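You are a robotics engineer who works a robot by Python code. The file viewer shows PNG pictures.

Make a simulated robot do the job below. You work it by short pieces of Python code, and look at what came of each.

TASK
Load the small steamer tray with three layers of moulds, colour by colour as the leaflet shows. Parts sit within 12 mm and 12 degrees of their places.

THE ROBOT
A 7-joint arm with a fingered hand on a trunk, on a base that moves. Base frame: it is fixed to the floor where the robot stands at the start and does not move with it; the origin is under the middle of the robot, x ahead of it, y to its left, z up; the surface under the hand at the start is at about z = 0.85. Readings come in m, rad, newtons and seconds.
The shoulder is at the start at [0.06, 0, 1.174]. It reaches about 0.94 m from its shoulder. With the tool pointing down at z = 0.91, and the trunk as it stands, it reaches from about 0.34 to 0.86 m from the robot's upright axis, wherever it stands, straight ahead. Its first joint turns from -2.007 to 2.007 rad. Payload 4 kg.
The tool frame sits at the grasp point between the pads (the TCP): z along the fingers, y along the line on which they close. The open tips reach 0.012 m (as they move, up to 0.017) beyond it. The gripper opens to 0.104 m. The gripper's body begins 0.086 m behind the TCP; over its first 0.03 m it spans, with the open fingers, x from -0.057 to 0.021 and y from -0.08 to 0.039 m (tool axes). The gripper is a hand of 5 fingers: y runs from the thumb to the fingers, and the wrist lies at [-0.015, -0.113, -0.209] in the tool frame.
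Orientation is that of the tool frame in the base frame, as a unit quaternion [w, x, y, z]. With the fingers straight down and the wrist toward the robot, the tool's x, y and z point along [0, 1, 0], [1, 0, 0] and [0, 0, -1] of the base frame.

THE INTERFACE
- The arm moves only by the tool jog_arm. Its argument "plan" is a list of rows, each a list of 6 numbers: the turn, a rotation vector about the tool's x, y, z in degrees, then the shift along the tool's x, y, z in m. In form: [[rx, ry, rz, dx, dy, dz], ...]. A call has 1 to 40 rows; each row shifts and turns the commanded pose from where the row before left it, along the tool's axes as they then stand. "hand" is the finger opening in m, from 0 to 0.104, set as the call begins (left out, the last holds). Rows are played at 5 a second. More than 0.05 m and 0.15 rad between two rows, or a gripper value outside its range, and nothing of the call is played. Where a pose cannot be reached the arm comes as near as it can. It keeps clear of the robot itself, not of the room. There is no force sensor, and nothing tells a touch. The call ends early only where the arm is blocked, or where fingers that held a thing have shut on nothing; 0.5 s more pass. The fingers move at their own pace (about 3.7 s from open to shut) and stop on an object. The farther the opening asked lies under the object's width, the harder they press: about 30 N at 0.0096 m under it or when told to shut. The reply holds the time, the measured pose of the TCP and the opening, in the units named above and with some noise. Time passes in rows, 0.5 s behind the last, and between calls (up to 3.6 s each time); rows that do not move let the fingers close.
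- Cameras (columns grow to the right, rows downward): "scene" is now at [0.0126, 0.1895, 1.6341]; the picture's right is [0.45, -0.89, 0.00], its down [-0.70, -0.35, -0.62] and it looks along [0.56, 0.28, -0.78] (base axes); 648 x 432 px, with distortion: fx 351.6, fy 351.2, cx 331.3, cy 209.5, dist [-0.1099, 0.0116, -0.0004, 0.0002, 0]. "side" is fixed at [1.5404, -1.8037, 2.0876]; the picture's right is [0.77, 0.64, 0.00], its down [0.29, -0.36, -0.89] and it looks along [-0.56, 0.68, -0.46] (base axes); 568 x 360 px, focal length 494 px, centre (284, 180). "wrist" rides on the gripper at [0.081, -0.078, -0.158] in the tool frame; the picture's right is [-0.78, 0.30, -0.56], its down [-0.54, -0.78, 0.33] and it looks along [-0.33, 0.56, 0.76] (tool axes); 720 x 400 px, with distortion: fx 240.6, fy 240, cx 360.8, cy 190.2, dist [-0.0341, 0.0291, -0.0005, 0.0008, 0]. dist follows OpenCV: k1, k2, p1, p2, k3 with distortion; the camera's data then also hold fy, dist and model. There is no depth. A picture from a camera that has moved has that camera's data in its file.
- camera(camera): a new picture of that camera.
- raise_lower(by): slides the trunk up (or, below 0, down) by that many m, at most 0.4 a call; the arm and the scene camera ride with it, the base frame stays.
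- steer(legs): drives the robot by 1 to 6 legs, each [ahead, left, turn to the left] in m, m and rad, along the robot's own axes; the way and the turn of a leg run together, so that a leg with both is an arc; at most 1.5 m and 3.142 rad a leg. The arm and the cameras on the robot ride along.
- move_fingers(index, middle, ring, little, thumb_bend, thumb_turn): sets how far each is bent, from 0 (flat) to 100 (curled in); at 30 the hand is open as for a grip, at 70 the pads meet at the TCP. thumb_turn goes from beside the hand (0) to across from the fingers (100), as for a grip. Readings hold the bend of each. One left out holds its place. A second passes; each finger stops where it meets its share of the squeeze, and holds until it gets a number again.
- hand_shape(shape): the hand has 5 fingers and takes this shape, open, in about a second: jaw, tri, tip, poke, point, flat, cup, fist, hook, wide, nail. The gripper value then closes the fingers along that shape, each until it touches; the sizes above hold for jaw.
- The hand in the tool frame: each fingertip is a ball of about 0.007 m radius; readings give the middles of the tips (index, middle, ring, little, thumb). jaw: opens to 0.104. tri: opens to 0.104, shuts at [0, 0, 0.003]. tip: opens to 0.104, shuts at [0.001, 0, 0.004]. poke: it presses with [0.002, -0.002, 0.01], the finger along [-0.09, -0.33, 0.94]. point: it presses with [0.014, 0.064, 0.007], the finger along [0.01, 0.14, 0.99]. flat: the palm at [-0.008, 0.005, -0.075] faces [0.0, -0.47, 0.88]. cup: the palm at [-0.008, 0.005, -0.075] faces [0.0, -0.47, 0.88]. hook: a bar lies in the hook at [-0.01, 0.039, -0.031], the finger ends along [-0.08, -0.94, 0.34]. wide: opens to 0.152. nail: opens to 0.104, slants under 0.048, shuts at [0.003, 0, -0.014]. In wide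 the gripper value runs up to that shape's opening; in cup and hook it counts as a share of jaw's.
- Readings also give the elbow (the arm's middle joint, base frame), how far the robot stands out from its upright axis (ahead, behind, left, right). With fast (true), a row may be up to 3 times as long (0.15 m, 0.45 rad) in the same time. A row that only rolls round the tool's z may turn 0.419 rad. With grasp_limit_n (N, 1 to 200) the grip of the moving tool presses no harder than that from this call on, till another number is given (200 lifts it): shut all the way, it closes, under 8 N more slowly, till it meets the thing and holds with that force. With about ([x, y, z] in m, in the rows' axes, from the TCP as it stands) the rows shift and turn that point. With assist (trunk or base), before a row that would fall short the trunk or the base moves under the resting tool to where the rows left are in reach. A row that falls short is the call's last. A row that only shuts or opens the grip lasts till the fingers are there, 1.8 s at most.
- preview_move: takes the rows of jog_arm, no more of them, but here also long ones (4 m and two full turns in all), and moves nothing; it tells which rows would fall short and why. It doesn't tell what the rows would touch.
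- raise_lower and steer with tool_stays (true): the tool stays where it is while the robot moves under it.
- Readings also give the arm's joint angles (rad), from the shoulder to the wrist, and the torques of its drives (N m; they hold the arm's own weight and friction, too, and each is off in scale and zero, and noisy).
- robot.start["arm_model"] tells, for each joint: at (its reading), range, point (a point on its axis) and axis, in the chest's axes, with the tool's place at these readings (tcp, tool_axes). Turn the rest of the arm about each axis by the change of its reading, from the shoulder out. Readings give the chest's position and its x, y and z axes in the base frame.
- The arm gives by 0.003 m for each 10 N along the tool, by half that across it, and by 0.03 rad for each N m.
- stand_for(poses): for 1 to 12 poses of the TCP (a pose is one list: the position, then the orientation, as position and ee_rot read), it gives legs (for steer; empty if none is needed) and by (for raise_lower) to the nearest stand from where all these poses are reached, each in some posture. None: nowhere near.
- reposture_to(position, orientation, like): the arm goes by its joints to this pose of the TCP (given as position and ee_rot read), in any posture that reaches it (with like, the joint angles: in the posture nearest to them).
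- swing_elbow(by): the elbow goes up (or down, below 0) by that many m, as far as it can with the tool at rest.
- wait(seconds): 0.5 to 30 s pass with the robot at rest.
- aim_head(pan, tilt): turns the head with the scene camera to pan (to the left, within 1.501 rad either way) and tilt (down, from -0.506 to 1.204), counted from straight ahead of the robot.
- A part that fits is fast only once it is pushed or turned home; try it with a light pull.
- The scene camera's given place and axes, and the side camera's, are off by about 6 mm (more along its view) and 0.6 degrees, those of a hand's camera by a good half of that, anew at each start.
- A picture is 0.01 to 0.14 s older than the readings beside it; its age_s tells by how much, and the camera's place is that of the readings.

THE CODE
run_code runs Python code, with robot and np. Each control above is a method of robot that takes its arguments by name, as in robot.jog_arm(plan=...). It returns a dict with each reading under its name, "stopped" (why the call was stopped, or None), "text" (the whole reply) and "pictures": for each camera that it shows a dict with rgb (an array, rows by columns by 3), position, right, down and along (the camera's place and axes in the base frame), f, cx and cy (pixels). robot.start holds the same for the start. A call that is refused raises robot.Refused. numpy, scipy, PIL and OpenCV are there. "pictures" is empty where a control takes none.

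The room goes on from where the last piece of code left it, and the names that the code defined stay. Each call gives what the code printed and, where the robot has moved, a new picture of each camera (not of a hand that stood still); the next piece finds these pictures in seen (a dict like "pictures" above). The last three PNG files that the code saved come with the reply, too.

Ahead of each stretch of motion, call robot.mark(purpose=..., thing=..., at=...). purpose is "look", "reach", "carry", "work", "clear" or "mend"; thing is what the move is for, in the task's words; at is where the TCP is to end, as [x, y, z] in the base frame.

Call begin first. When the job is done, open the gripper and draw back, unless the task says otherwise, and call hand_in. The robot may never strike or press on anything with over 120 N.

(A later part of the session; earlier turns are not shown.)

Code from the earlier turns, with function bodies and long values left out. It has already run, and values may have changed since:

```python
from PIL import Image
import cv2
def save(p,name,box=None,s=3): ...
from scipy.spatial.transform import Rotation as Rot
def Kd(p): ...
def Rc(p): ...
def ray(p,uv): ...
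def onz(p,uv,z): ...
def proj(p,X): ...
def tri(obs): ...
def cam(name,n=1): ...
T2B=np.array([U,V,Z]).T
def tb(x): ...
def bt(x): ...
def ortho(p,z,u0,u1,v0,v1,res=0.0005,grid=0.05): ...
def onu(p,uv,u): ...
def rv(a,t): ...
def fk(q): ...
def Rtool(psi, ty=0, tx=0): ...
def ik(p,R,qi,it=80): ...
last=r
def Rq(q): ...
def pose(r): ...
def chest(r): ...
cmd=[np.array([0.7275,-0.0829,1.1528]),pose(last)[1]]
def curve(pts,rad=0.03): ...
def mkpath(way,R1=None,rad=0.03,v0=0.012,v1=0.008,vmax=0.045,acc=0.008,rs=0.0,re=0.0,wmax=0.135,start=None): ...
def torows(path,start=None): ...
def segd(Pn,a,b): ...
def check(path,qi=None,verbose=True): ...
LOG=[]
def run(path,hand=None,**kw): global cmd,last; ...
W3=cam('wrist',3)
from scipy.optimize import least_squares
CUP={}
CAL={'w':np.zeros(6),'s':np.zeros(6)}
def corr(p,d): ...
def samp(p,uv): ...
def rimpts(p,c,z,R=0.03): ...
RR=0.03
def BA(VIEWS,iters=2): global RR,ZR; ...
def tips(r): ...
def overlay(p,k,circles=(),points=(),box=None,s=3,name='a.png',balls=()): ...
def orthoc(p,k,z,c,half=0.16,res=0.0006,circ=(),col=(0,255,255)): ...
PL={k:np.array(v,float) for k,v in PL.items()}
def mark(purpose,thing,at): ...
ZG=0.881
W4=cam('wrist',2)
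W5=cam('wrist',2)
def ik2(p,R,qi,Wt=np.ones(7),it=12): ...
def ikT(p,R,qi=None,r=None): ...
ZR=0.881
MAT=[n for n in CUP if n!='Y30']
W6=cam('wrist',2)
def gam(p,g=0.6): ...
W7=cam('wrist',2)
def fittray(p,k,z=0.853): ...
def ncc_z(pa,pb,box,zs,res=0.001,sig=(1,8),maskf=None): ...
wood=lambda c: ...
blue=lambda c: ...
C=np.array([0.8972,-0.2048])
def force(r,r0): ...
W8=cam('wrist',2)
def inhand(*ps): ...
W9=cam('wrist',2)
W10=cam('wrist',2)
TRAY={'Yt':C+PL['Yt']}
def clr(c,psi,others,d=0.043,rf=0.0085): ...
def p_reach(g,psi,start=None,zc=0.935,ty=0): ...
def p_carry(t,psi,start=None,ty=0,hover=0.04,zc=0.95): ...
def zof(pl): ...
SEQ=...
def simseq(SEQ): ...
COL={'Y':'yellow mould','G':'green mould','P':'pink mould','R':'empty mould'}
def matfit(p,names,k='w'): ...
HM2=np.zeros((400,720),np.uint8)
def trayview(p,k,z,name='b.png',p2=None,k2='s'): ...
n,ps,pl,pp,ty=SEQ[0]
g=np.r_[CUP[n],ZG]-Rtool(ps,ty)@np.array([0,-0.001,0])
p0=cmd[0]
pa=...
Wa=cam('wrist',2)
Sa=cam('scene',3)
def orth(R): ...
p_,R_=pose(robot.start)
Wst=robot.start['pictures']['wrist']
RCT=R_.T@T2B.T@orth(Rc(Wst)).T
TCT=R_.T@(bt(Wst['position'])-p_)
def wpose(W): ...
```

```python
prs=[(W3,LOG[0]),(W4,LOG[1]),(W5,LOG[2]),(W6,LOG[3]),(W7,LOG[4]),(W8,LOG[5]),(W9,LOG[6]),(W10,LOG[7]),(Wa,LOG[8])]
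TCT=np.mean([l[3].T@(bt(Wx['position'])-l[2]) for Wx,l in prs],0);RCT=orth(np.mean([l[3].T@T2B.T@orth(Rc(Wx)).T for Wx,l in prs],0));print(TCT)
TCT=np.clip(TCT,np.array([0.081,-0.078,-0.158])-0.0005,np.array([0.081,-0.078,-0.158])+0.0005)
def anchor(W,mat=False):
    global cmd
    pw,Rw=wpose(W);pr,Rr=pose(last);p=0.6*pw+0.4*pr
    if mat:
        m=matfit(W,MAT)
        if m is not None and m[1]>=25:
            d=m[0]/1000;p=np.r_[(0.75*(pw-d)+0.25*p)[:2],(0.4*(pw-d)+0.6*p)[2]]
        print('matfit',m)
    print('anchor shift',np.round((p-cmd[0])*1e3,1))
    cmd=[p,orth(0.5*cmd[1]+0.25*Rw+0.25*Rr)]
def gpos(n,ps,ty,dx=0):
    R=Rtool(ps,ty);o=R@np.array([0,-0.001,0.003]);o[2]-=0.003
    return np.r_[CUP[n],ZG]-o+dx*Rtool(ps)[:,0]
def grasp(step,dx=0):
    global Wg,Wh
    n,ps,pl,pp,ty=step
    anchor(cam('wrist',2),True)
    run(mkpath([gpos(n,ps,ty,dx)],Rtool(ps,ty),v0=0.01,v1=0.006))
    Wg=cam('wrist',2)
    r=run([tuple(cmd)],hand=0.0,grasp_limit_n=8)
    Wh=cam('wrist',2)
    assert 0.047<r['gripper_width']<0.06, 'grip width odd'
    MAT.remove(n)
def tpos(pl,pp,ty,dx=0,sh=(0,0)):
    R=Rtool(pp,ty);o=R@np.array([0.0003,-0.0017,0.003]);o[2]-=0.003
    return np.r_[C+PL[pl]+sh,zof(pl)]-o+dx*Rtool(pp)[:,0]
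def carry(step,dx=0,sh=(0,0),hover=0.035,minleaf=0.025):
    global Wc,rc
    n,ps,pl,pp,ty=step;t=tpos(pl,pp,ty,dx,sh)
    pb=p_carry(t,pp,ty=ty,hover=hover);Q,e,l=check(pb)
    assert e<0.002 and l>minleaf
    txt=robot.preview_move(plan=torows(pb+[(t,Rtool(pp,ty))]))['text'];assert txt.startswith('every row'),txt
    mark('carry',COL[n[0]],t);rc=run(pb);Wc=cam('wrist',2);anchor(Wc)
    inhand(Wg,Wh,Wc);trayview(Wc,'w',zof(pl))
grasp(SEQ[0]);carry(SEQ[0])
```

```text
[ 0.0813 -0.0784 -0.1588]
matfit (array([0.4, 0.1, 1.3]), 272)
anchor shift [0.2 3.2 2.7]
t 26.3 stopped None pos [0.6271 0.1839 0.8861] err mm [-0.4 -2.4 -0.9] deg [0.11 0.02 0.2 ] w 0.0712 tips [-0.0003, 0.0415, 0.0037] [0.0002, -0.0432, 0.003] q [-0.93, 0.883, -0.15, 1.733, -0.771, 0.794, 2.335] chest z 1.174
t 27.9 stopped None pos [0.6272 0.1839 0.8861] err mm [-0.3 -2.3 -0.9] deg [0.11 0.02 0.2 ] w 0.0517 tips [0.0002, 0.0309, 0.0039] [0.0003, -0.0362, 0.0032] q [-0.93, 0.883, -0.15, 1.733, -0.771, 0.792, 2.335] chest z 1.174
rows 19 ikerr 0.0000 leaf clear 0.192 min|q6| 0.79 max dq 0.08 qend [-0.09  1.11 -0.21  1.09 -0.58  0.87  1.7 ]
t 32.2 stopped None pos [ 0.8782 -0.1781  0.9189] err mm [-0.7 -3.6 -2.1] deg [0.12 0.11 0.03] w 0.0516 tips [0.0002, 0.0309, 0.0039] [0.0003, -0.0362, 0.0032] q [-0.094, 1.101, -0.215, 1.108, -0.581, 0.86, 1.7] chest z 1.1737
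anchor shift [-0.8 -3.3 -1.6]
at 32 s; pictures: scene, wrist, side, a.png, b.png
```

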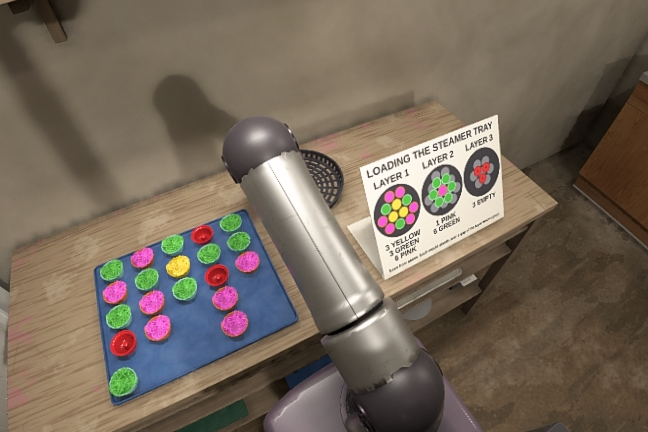

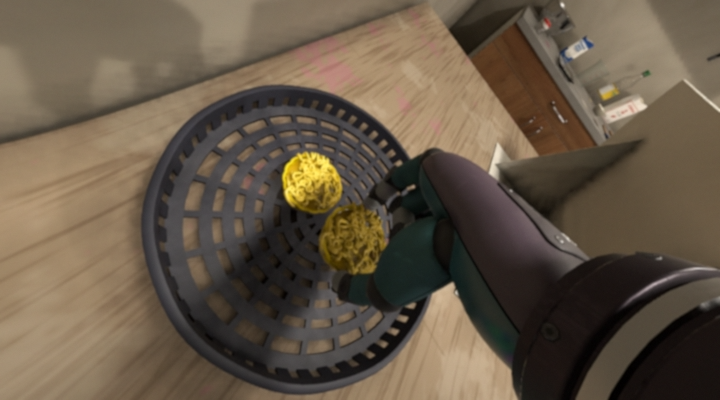

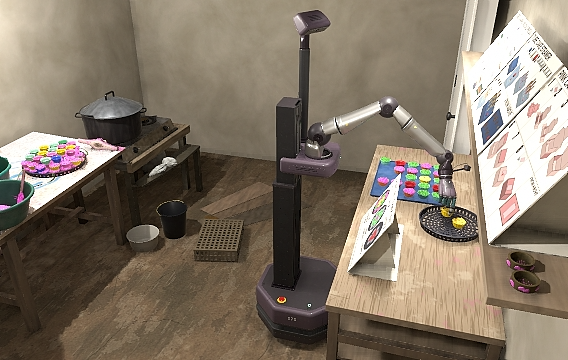

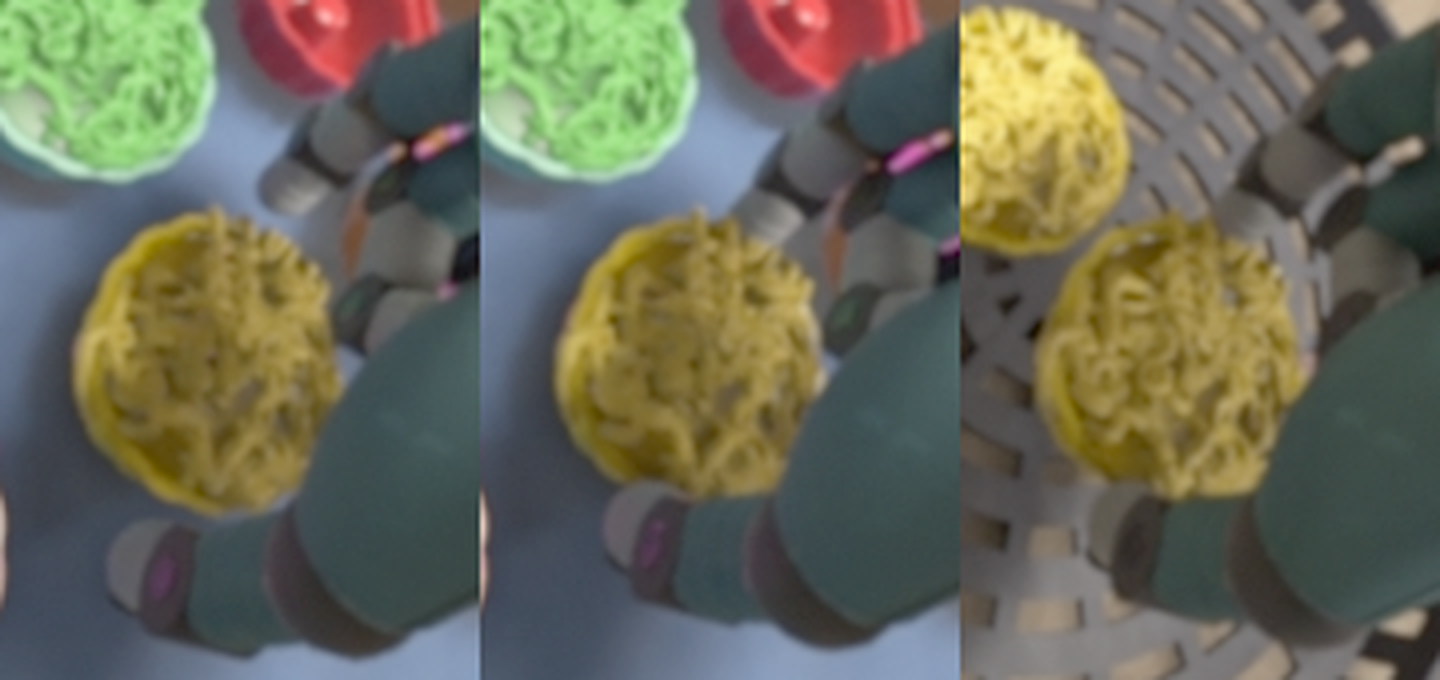

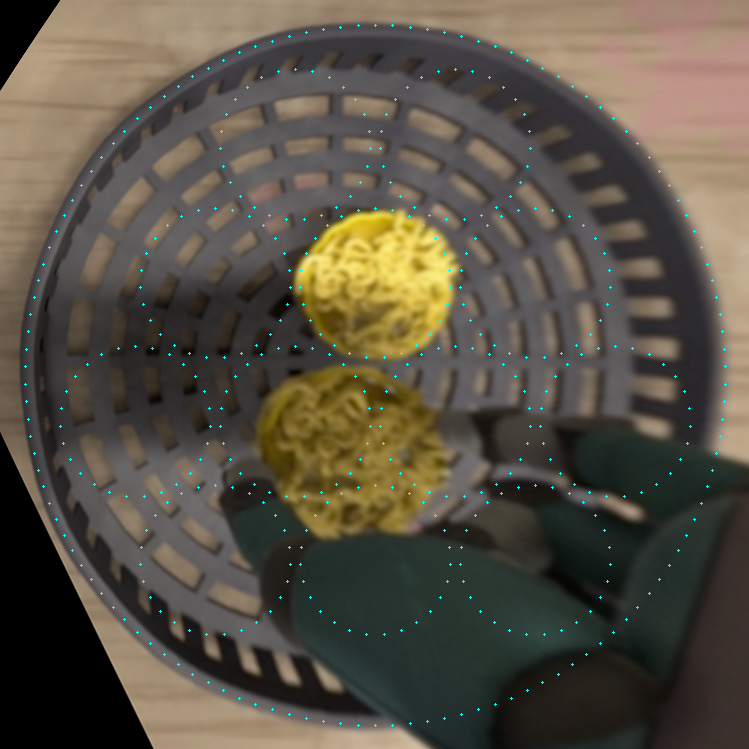

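```python
def gpos(n,ps,ty,dx=0):
    R=Rtool(ps,ty);o=R@np.array([0,-0.0015,0.003]);o[2]+=0.003
    return np.r_[CUP[n],ZG]-o+dx*Rtool(ps)[:,0]
def tpos(pl,pp,ty,dx=0,sh=(0,0)):
    R=Rtool(pp,ty);o=R@np.array([0.0,-0.0017,0.003]);o[2]+=0.003
    return np.r_[C+PL[pl]+sh,zof(pl)]-o+dx*Rtool(pp)[:,0]
def trim(W,gain=0.25):
    global cmd
    pw,Rw=wpose(W);pr,Rr=pose(last);e=0.5*(pw+pr)-cmd[0]
    print('pose err',np.round(e*1e3,1));cmd=[cmd[0]+gain*e,cmd[1]]
def place(step,dx=0,sh=(0,0),dz=0,op=0.07):
    global Wp,Wr
    n,ps,pl,pp,ty=step;t=tpos(pl,pp,ty,dx,sh)+[0,0,dz];r0=last
    r=run(mkpath([t],Rtool(pp,ty),v0=0.008,v1=0.003,acc=0.003));print('force',force(r,r0))
    Wp=cam('wrist',2)
    mark('clear',COL[n[0]],t+[0,0,0.04])
    run([tuple(cmd)],hand=op);Wr=cam('wrist',2);trim(Wr)
    TRAY[pl]=C+PL[pl]+sh
def reach(step,dx=0,hand=None):
    global Wg,Sg
    n,ps,pl,pp,ty=step;g=gpos(n,ps,ty,dx);p0=cmd[0]
    z0=max(0.935,p0[2]+0.05)
    pa=mkpath([[p0[0],p0[1],z0],[g[0],g[1],max(g[2]+0.07,z0-0.025)],g],Rtool(ps,ty),rad=[(z0-p0[2]-0.018,0.06),(0.07,0.04)],v0=0.008,v1=0.004,rs=0.02,re=0.03,acc=0.005)
    Q,e,l=check(pa);assert e<0.002 and l>0.02
    txt=robot.preview_move(plan=torows(pa))['text'];assert txt.startswith('every row'),txt
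    mark('reach',COL[n[0]],g);run(pa,hand=hand)
    Wg=cam('wrist',2);Sg=cam('scene',3);print('matfit',matfit(Wg,MAT));trim(Wg,0.15)
def report(pl):
    trayview(Wr,'w',zof(pl)-0.001,p2=Sg);inhand(Wp,Wr,Wg)
place(SEQ[0],dz=0.0045)
ZG=0.8825;ZP=0.8815
reach(SEQ[1]);report(SEQ[0][2])
```

```text
t 33.5 stopped None pos [ 0.8796 -0.176   0.8865] err mm [ 0.5 -1.6  2. ] deg [0.12 0.11 0.03] w 0.0516 tips [0.0002, 0.0309, 0.0039] [0.0003, -0.0362, 0.0032] q [-0.105, 1.173, -0.227, 1.084, -0.581, 0.827, 1.735] chest z 1.1738
force (array([0.6, 0.4, 0.6]), array([ 0.47,  0.46,  0.02,  0.56,  0.24,  0.01, -0.01]))
t 35.0 stopped None pos [ 0.8784 -0.1764  0.8833] err mm [-0.8 -1.9 -1.2] deg [0.12 0.11 0.03] w 0.0738 tips [0.0008, 0.043, 0.0032] [0.0002, -0.0431, 0.0031] q [-0.105, 1.175, -0.229, 1.084, -0.581, 0.826, 1.737] chest z 1.1737
pose err [-0.3 -1.3 -0.7]
rows 20 ikerr 0.0000 leaf clear 0.186 min|q6| 0.77 max dq 0.07 qend [-0.72  1.05 -0.16  1.36 -0.76  0.77  1.96]
t 39.4 stopped None pos [0.7676 0.1882 0.8824] err mm [-0.5  2.9 -0.1] deg [-0.09 -0.14  0.05] w 0.0738 tips [0.0008, 0.043, 0.0032] [0.0002, -0.0431, 0.0031] q [-0.714, 1.044, -0.138, 1.363, -0.782, 0.775, 1.976] chest z 1.1753
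matfit (array([-0.9,  0.2,  0.9]), 199)
pose err [-1.2  2.6  0.3]
at 39 s; pictures: scene, wrist, side, b.png, a.png
```

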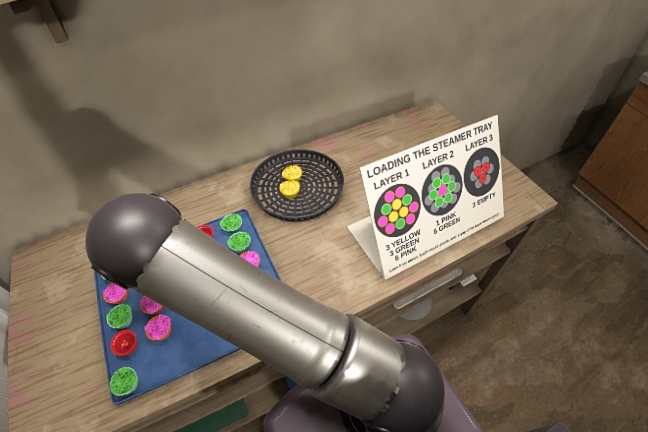

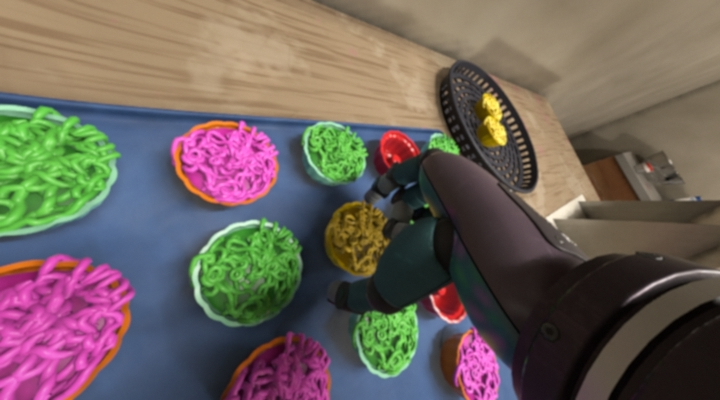

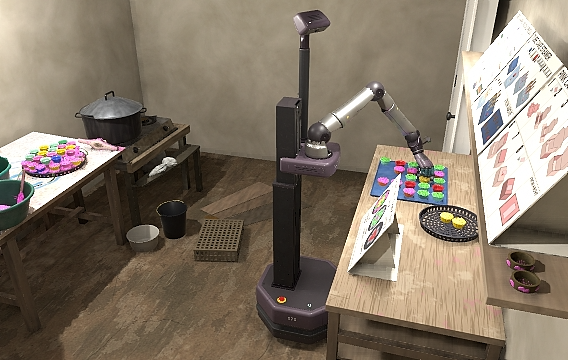

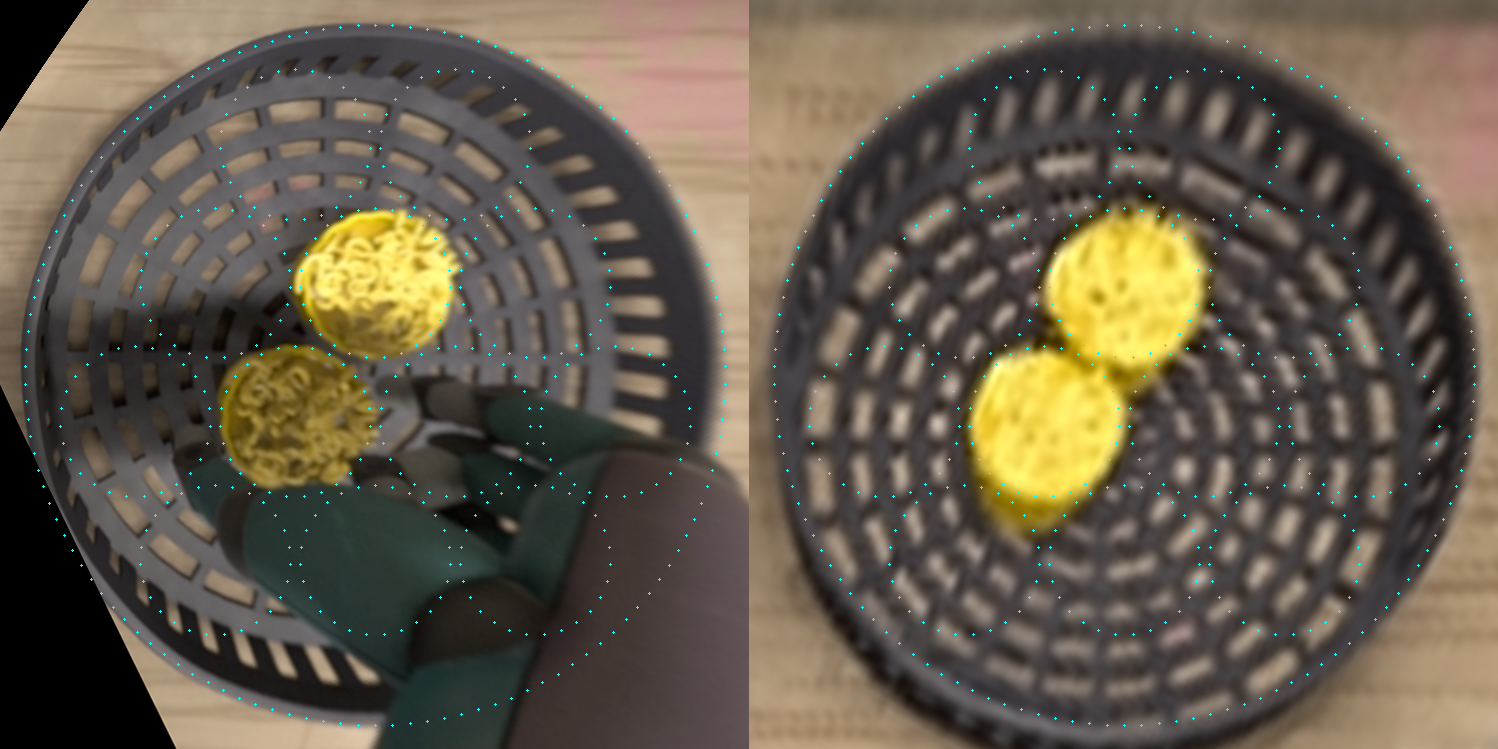

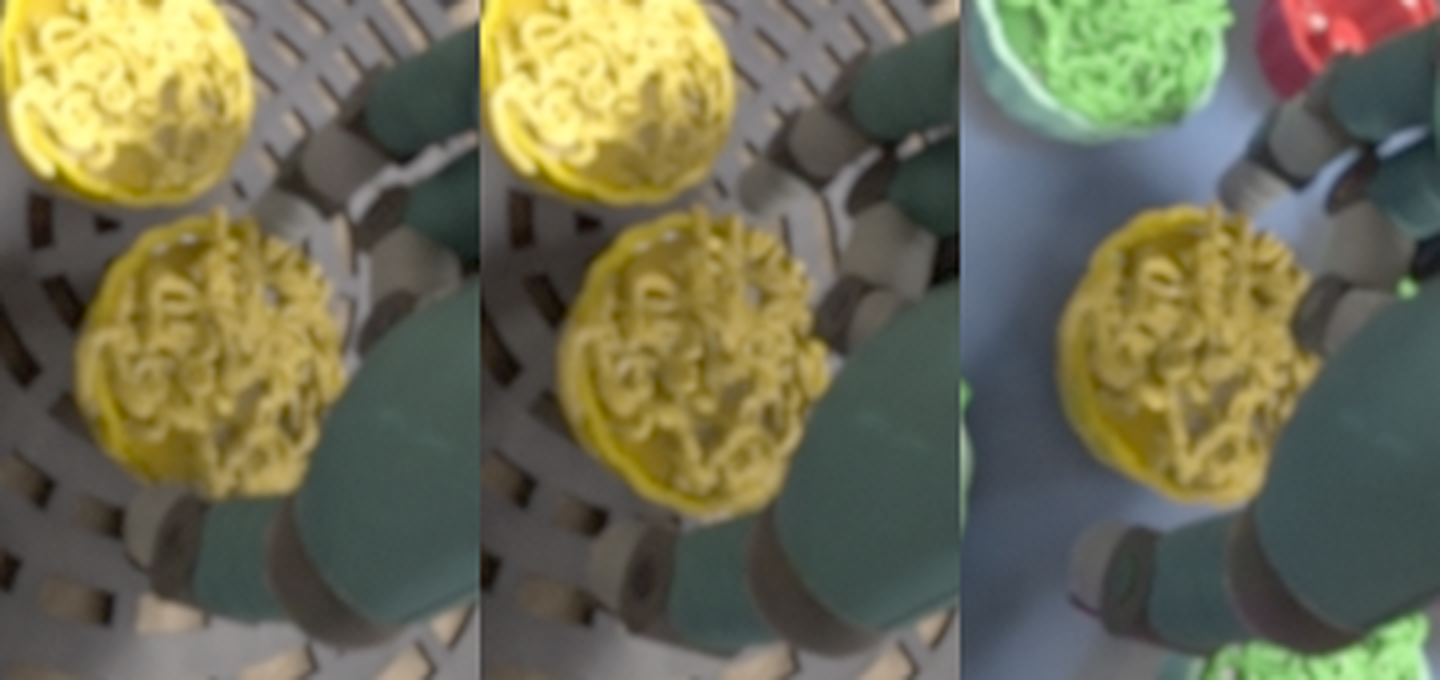

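```python
def bias(p): return np.array([0,0.008*(p[1]+0.05),0])
def gpos(n,ps,ty,dx=0):
    R=Rtool(ps,ty);o=R@np.array([0,-0.0012,0.003]);o[2]+=0.003
    p=np.r_[CUP[n],ZG]-o+dx*Rtool(ps)[:,0];return p-bias(p)
def tpos(pl,pp,ty,dx=0,sh=(0,0)):
    R=Rtool(pp,ty);o=R@np.array([0.0,-0.0017,0.003]);o[2]+=0.003
    p=np.r_[C+PL[pl]+sh,zof(pl)]-o+dx*Rtool(pp)[:,0];return p-bias(p)
def trim(W,gain=0.25):
    global cmd
    pw,Rw=wpose(W);pr,Rr=pose(last);e=0.5*(pw+pr)-cmd[0]-bias(cmd[0])
    print('pose err',np.round(e*1e3,1));cmd=[cmd[0]+gain*e,cmd[1]]
def close(step,dx=0):
    global Wh,DX
    n,ps,pl,pp,ty=step
    r=run([tuple(cmd)],hand=0.0,grasp_limit_n=8);Wh=cam('wrist',2)
    assert 0.046<r['gripper_width']<0.06, 'grip width odd'
    MAT.remove(n);m=matfit(Wh,MAT)
    p=0.5*(cmd[0]+bias(cmd[0]))+0.25*(pose(r)[0]+wpose(Wh)[0])
    if m is not None and m[1]>40: p=0.4*p+0.6*(wpose(Wh)[0]-m[0]/1000)
    g=gpos(n,ps,ty);DX=float((p-g-bias(g))@Rtool(ps)[:,0]);print('dx mm',round(DX*1e3,1),m)
def carry(step,sh=(0,0),hover=0.035,minleaf=0.025):
    global Wc,rc
    n,ps,pl,pp,ty=step;t=tpos(pl,pp,ty,DX,sh)
    pb=p_carry(t,pp,ty=ty,hover=hover);Q,e,l=check(pb);_,e2,l2=check(pb+[(t,Rtool(pp,ty))],verbose=False);print('leaf at place',round(l2,3))
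    assert max(e,e2)<0.002 and min(l,l2)>minleaf
    txt=robot.preview_move(plan=torows(pb+[(t,Rtool(pp,ty))]))['text'];assert txt.startswith('every row'),txt
    mark('carry',COL[n[0]],t);rc=run(pb);Wc=cam('wrist',2)
    inhand(Wg,Wh,Wc);trayview(Wc,'w',zof(pl)-0.001)
close(SEQ[1]);carry(SEQ[1])
```

```text
t 41.5 stopped None pos [0.7675 0.1881 0.8822] err mm [-0.4  2.4 -0.3] deg [-0.2  -0.16  0.05] w 0.0515 tips [0.0003, 0.0333, 0.0041] [0.0003, -0.0337, 0.0032] q [-0.714, 1.044, -0.138, 1.363, -0.782, 0.775, 1.976] chest z 1.1753
dx mm 1.1 (array([-0.9,  0.1,  0.9]), 194)
rows 19 ikerr 0.0000 leaf clear 0.077 min|q6| 0.28 max dq 0.09 qend [ 0.28  1.    0.06  1.32 -0.85  0.28  1.03]
leaf at place 0.067
t 46.1 stopped None pos [ 0.8801 -0.2347  0.914 ] err mm [-0.7  0.5 -2.5] deg [-0.    0.   -0.13] w 0.0511 tips [0.0003, 0.0333, 0.0041] [0.0015, -0.0346, 0.0031] q [0.26, 0.991, 0.037, 1.333, -0.826, 0.274, 1.026] chest z 1.1738
at 46 s; pictures: scene, wrist, side, a.png, b.png
```

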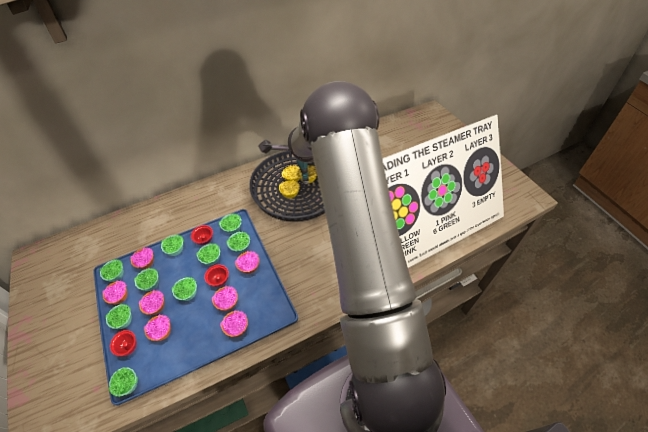

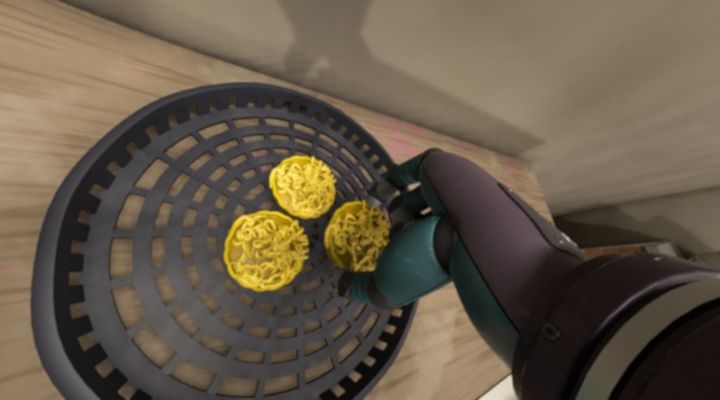

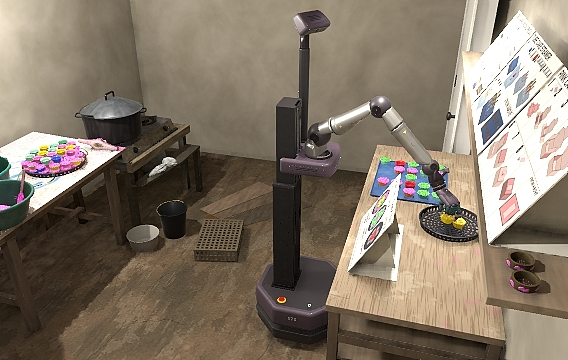

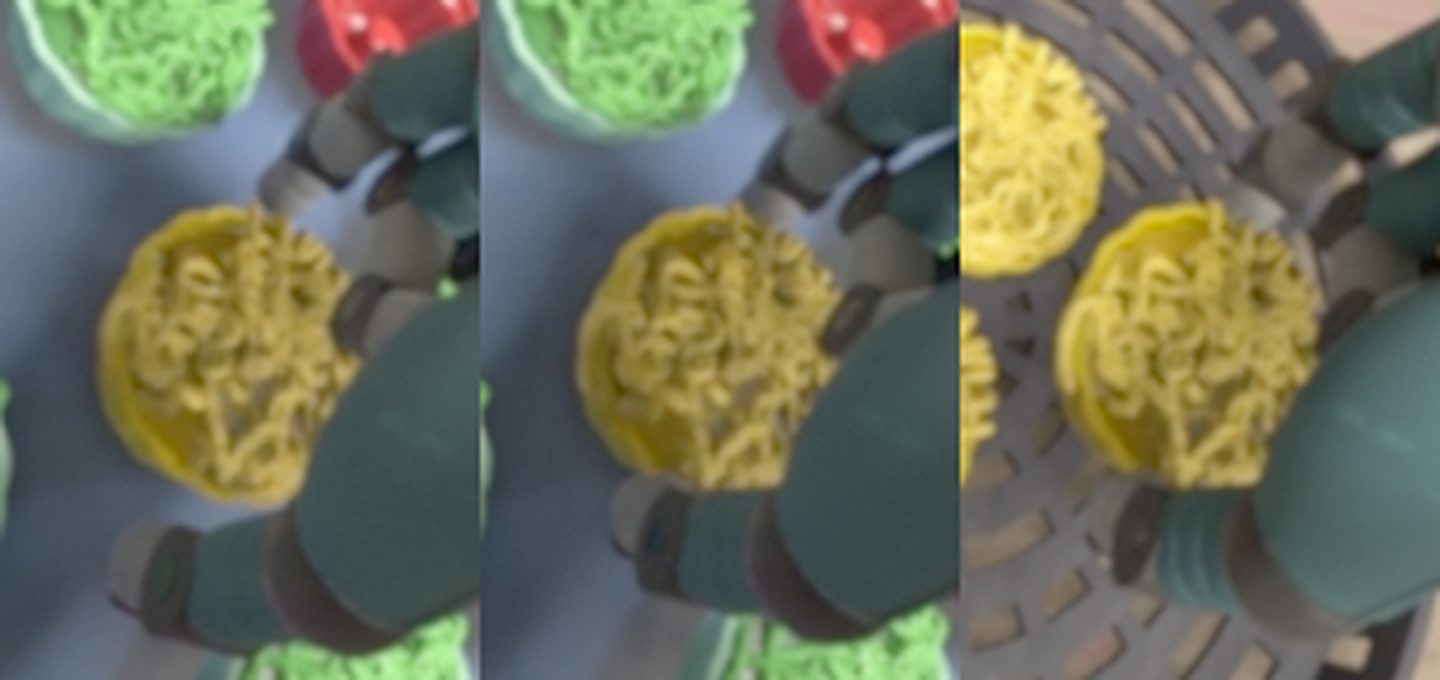

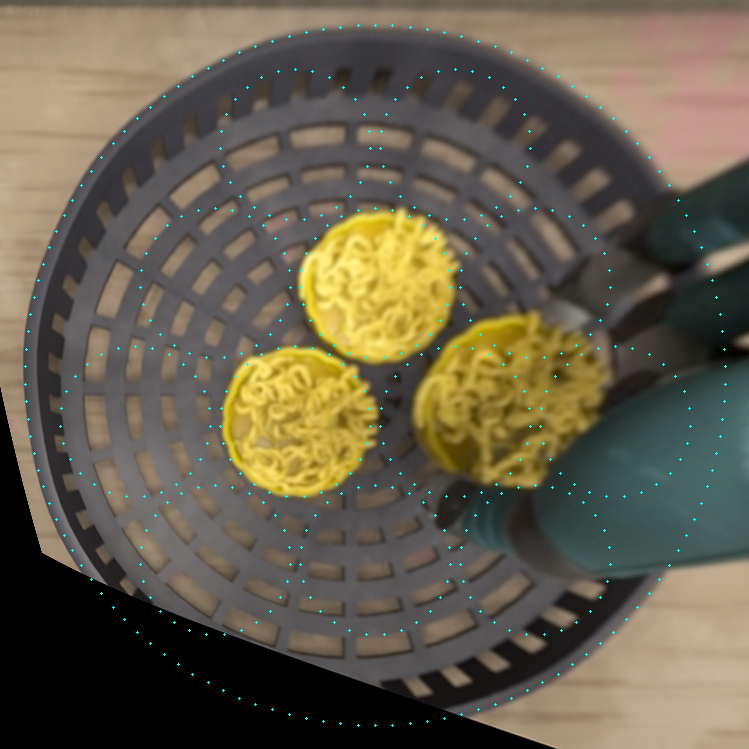

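```python
def hoverview(W,pl,hover=0.035):
    z=zof(pl)-0.0015
    circ=[(C+v,0.030) for kk,v in PL.items() if abs(zof(kk)-z)<0.012]
    a=orthoc(gam(W,0.8),'w',z,C,half=0.15,res=0.00035,circ=circ+([(C,0.14)] if z<0.89 else []))
    b=orthoc(gam(W,0.6),'w',z+hover,C+PL[pl],half=0.05,res=0.00025,circ=[(C+PL[pl],0.03)])
    c=cv2.resize(gam(W)['rgb'][160:320,290:430],(b.shape[1],a.shape[0]-b.shape[0]),interpolation=cv2.INTER_CUBIC)
    Image.fromarray(np.hstack([a,np.vstack([b,c])])).save('b.png')
def carry(step,sh=(0,0),hover=0.035,minleaf=0.025):
    global Wc,rc
    n,ps,pl,pp,ty=step;t=tpos(pl,pp,ty,DX,sh)
    pb=p_carry(t,pp,ty=ty,hover=hover);Q,e,l=check(pb);_,e2,l2=check(pb+[(t,Rtool(pp,ty))],verbose=False);print('leaf at place',round(l2,3))
    assert max(e,e2)<0.002 and min(l,l2)>minleaf
    txt=robot.preview_move(plan=torows(pb+[(t,Rtool(pp,ty))]))['text'];assert txt.startswith('every row'),txt
    mark('carry',COL[n[0]],t);rc=run(pb);Wc=cam('wrist',2);trim(Wc,0.0)
    hoverview(Wc,pl,hover)
def report(pl):
    trayview(Wr,'w',zof(pl)-0.0015,p2=Sg,name='c.png');inhand(Wp,Wr,Wg)
hoverview(Wc,'Yr')
place(SEQ[1],DX,sh=(-0.0012,-0.0012),op=0.069)
reach(SEQ[2]);report('Yr')
```

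```text
t 47.5 stopped None pos [ 0.8789 -0.2368  0.8796] err mm [-0.6 -0.4 -1.9] deg [ 0.07  0.14 -0.13] w 0.051 tips [0.0003, 0.0333, 0.0041] [-0.0003, -0.0329, 0.003] q [0.222, 1.065, -0.031, 1.314, -0.829, 0.209, 1.077] chest z 1.1738
force (array([ 1.5, -0.2, -0.8]), array([ 0.07, -0.12, -0.35,  0.52,  0.08, -0.11,  0.  ]))
t 49.1 stopped None pos [ 0.8794 -0.2369  0.88  ] err mm [-0.1 -0.5 -1.5] deg [-0.   -0.   -0.13] w 0.0684 tips [0.0, 0.042, 0.0035] [-0.0002, -0.0431, 0.0029] q [0.218, 1.066, -0.035, 1.314, -0.829, 0.209, 1.079] chest z 1.1738
pose err [-0.3  1.1 -2.3]
rows 17 ikerr 0.0000 leaf clear 0.069 min|q6| 0.21 max dq 0.10 qend [-0.44  1.03 -0.24  1.42 -0.8   0.49  1.73]
t 53.0 stopped None pos [0.8368 0.0202 0.8832] err mm [-0.  -0.5  0.7] deg [-0.05  0.22 -0.07] w 0.0684 tips [0.0, 0.042, 0.0035] [-0.0002, -0.0431, 0.0029] q [-0.414, 1.018, -0.201, 1.426, -0.84, 0.517, 1.749] chest z 1.1741
matfit (array([-0.9, -0.1,  0.1]), 125)
pose err [-0.3 -0.4  1.3]
at 53 s; pictures: scene, wrist, side, b.png, c.png, a.png
```

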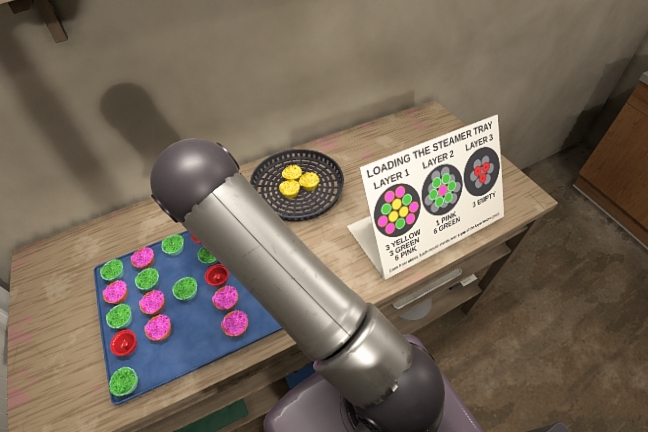

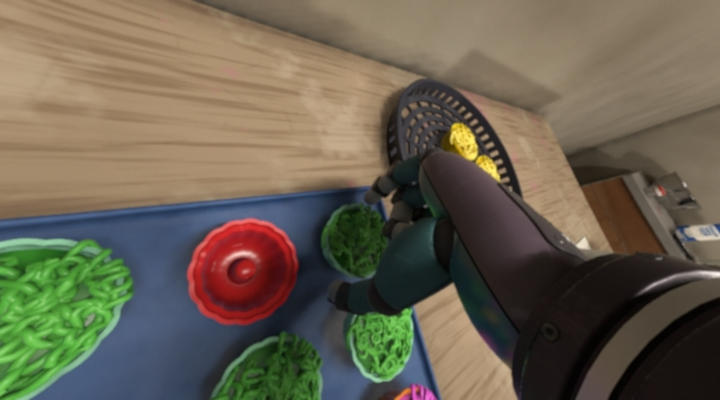

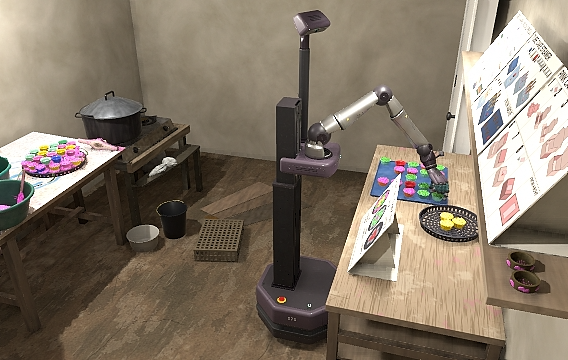

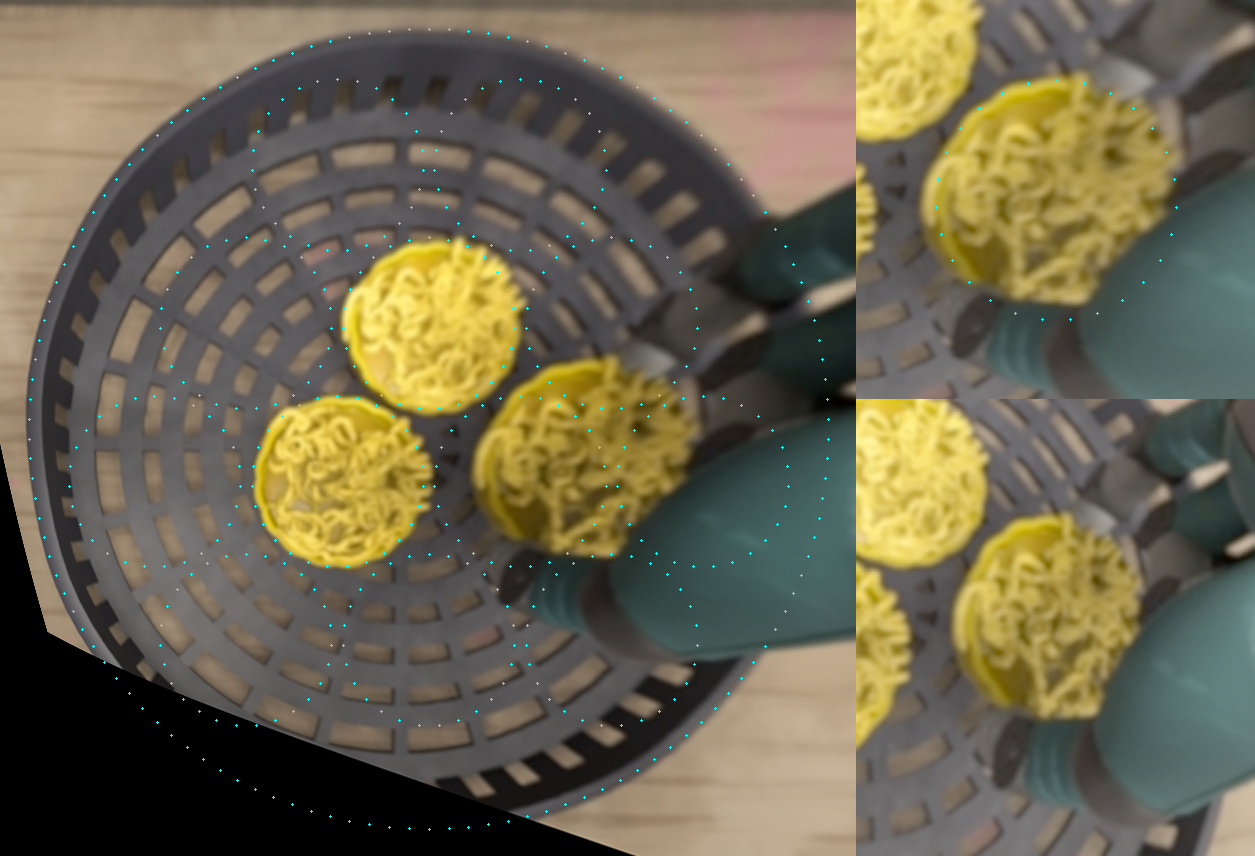

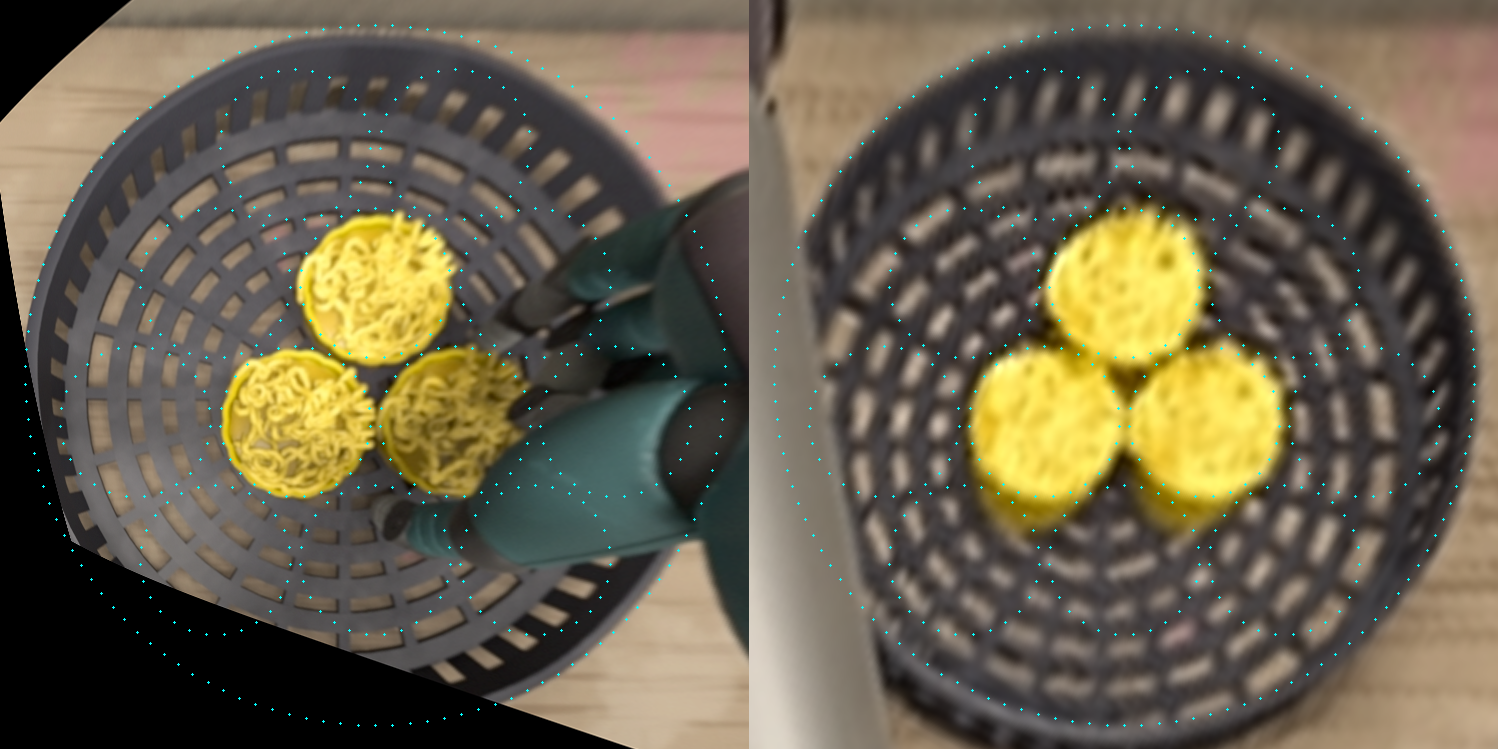

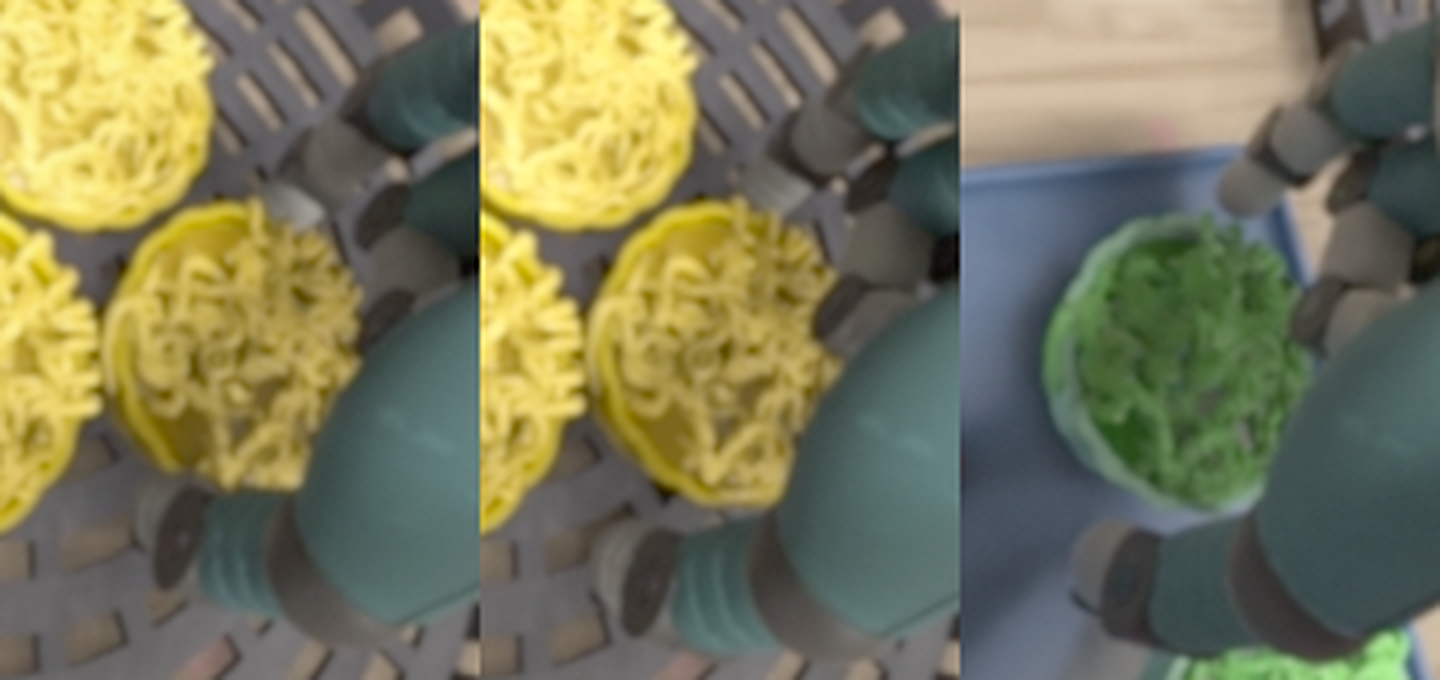

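```python
def bias(p): return np.array([0,0.006*(p[1]+0.05),0.005*(p[1]+0.05)])
close(SEQ[2]);carry(SEQ[2])
```

```text
t 54.6 stopped None pos [0.8366 0.0202 0.883 ] err mm [-0.1 -0.5  0.3] deg [-0.05  0.22 -0.07] w 0.0528 tips [-0.0007, 0.0328, 0.0041] [-0.0004, -0.0344, 0.0031] q [-0.414, 1.018, -0.201, 1.428, -0.84, 0.517, 1.749] chest z 1.1741
dx mm 0.1 (array([-0.7, -0.1,  0.3]), 110)
rows 13 ikerr 0.0000 leaf clear 0.167 min|q6| 0.50 max dq 0.08 qend [ 0.04  1.1   0.    1.1  -0.76  0.5   1.17]
leaf at place 0.158
t 58.0 stopped None pos [ 0.9348 -0.142   0.9152] err mm [-0.8 -0.9 -1.8] deg [-0.19 -0.17 -0.17] w 0.0528 tips [-0.0007, 0.0328, 0.0041] [0.0013, -0.0348, 0.0033] q [0.035, 1.096, -0.017, 1.112, -0.747, 0.489, 1.176] chest z 1.1744
pose err [-0.9 -0.  -0.8]
at 58 s; pictures: scene, wrist, side, b.png
```

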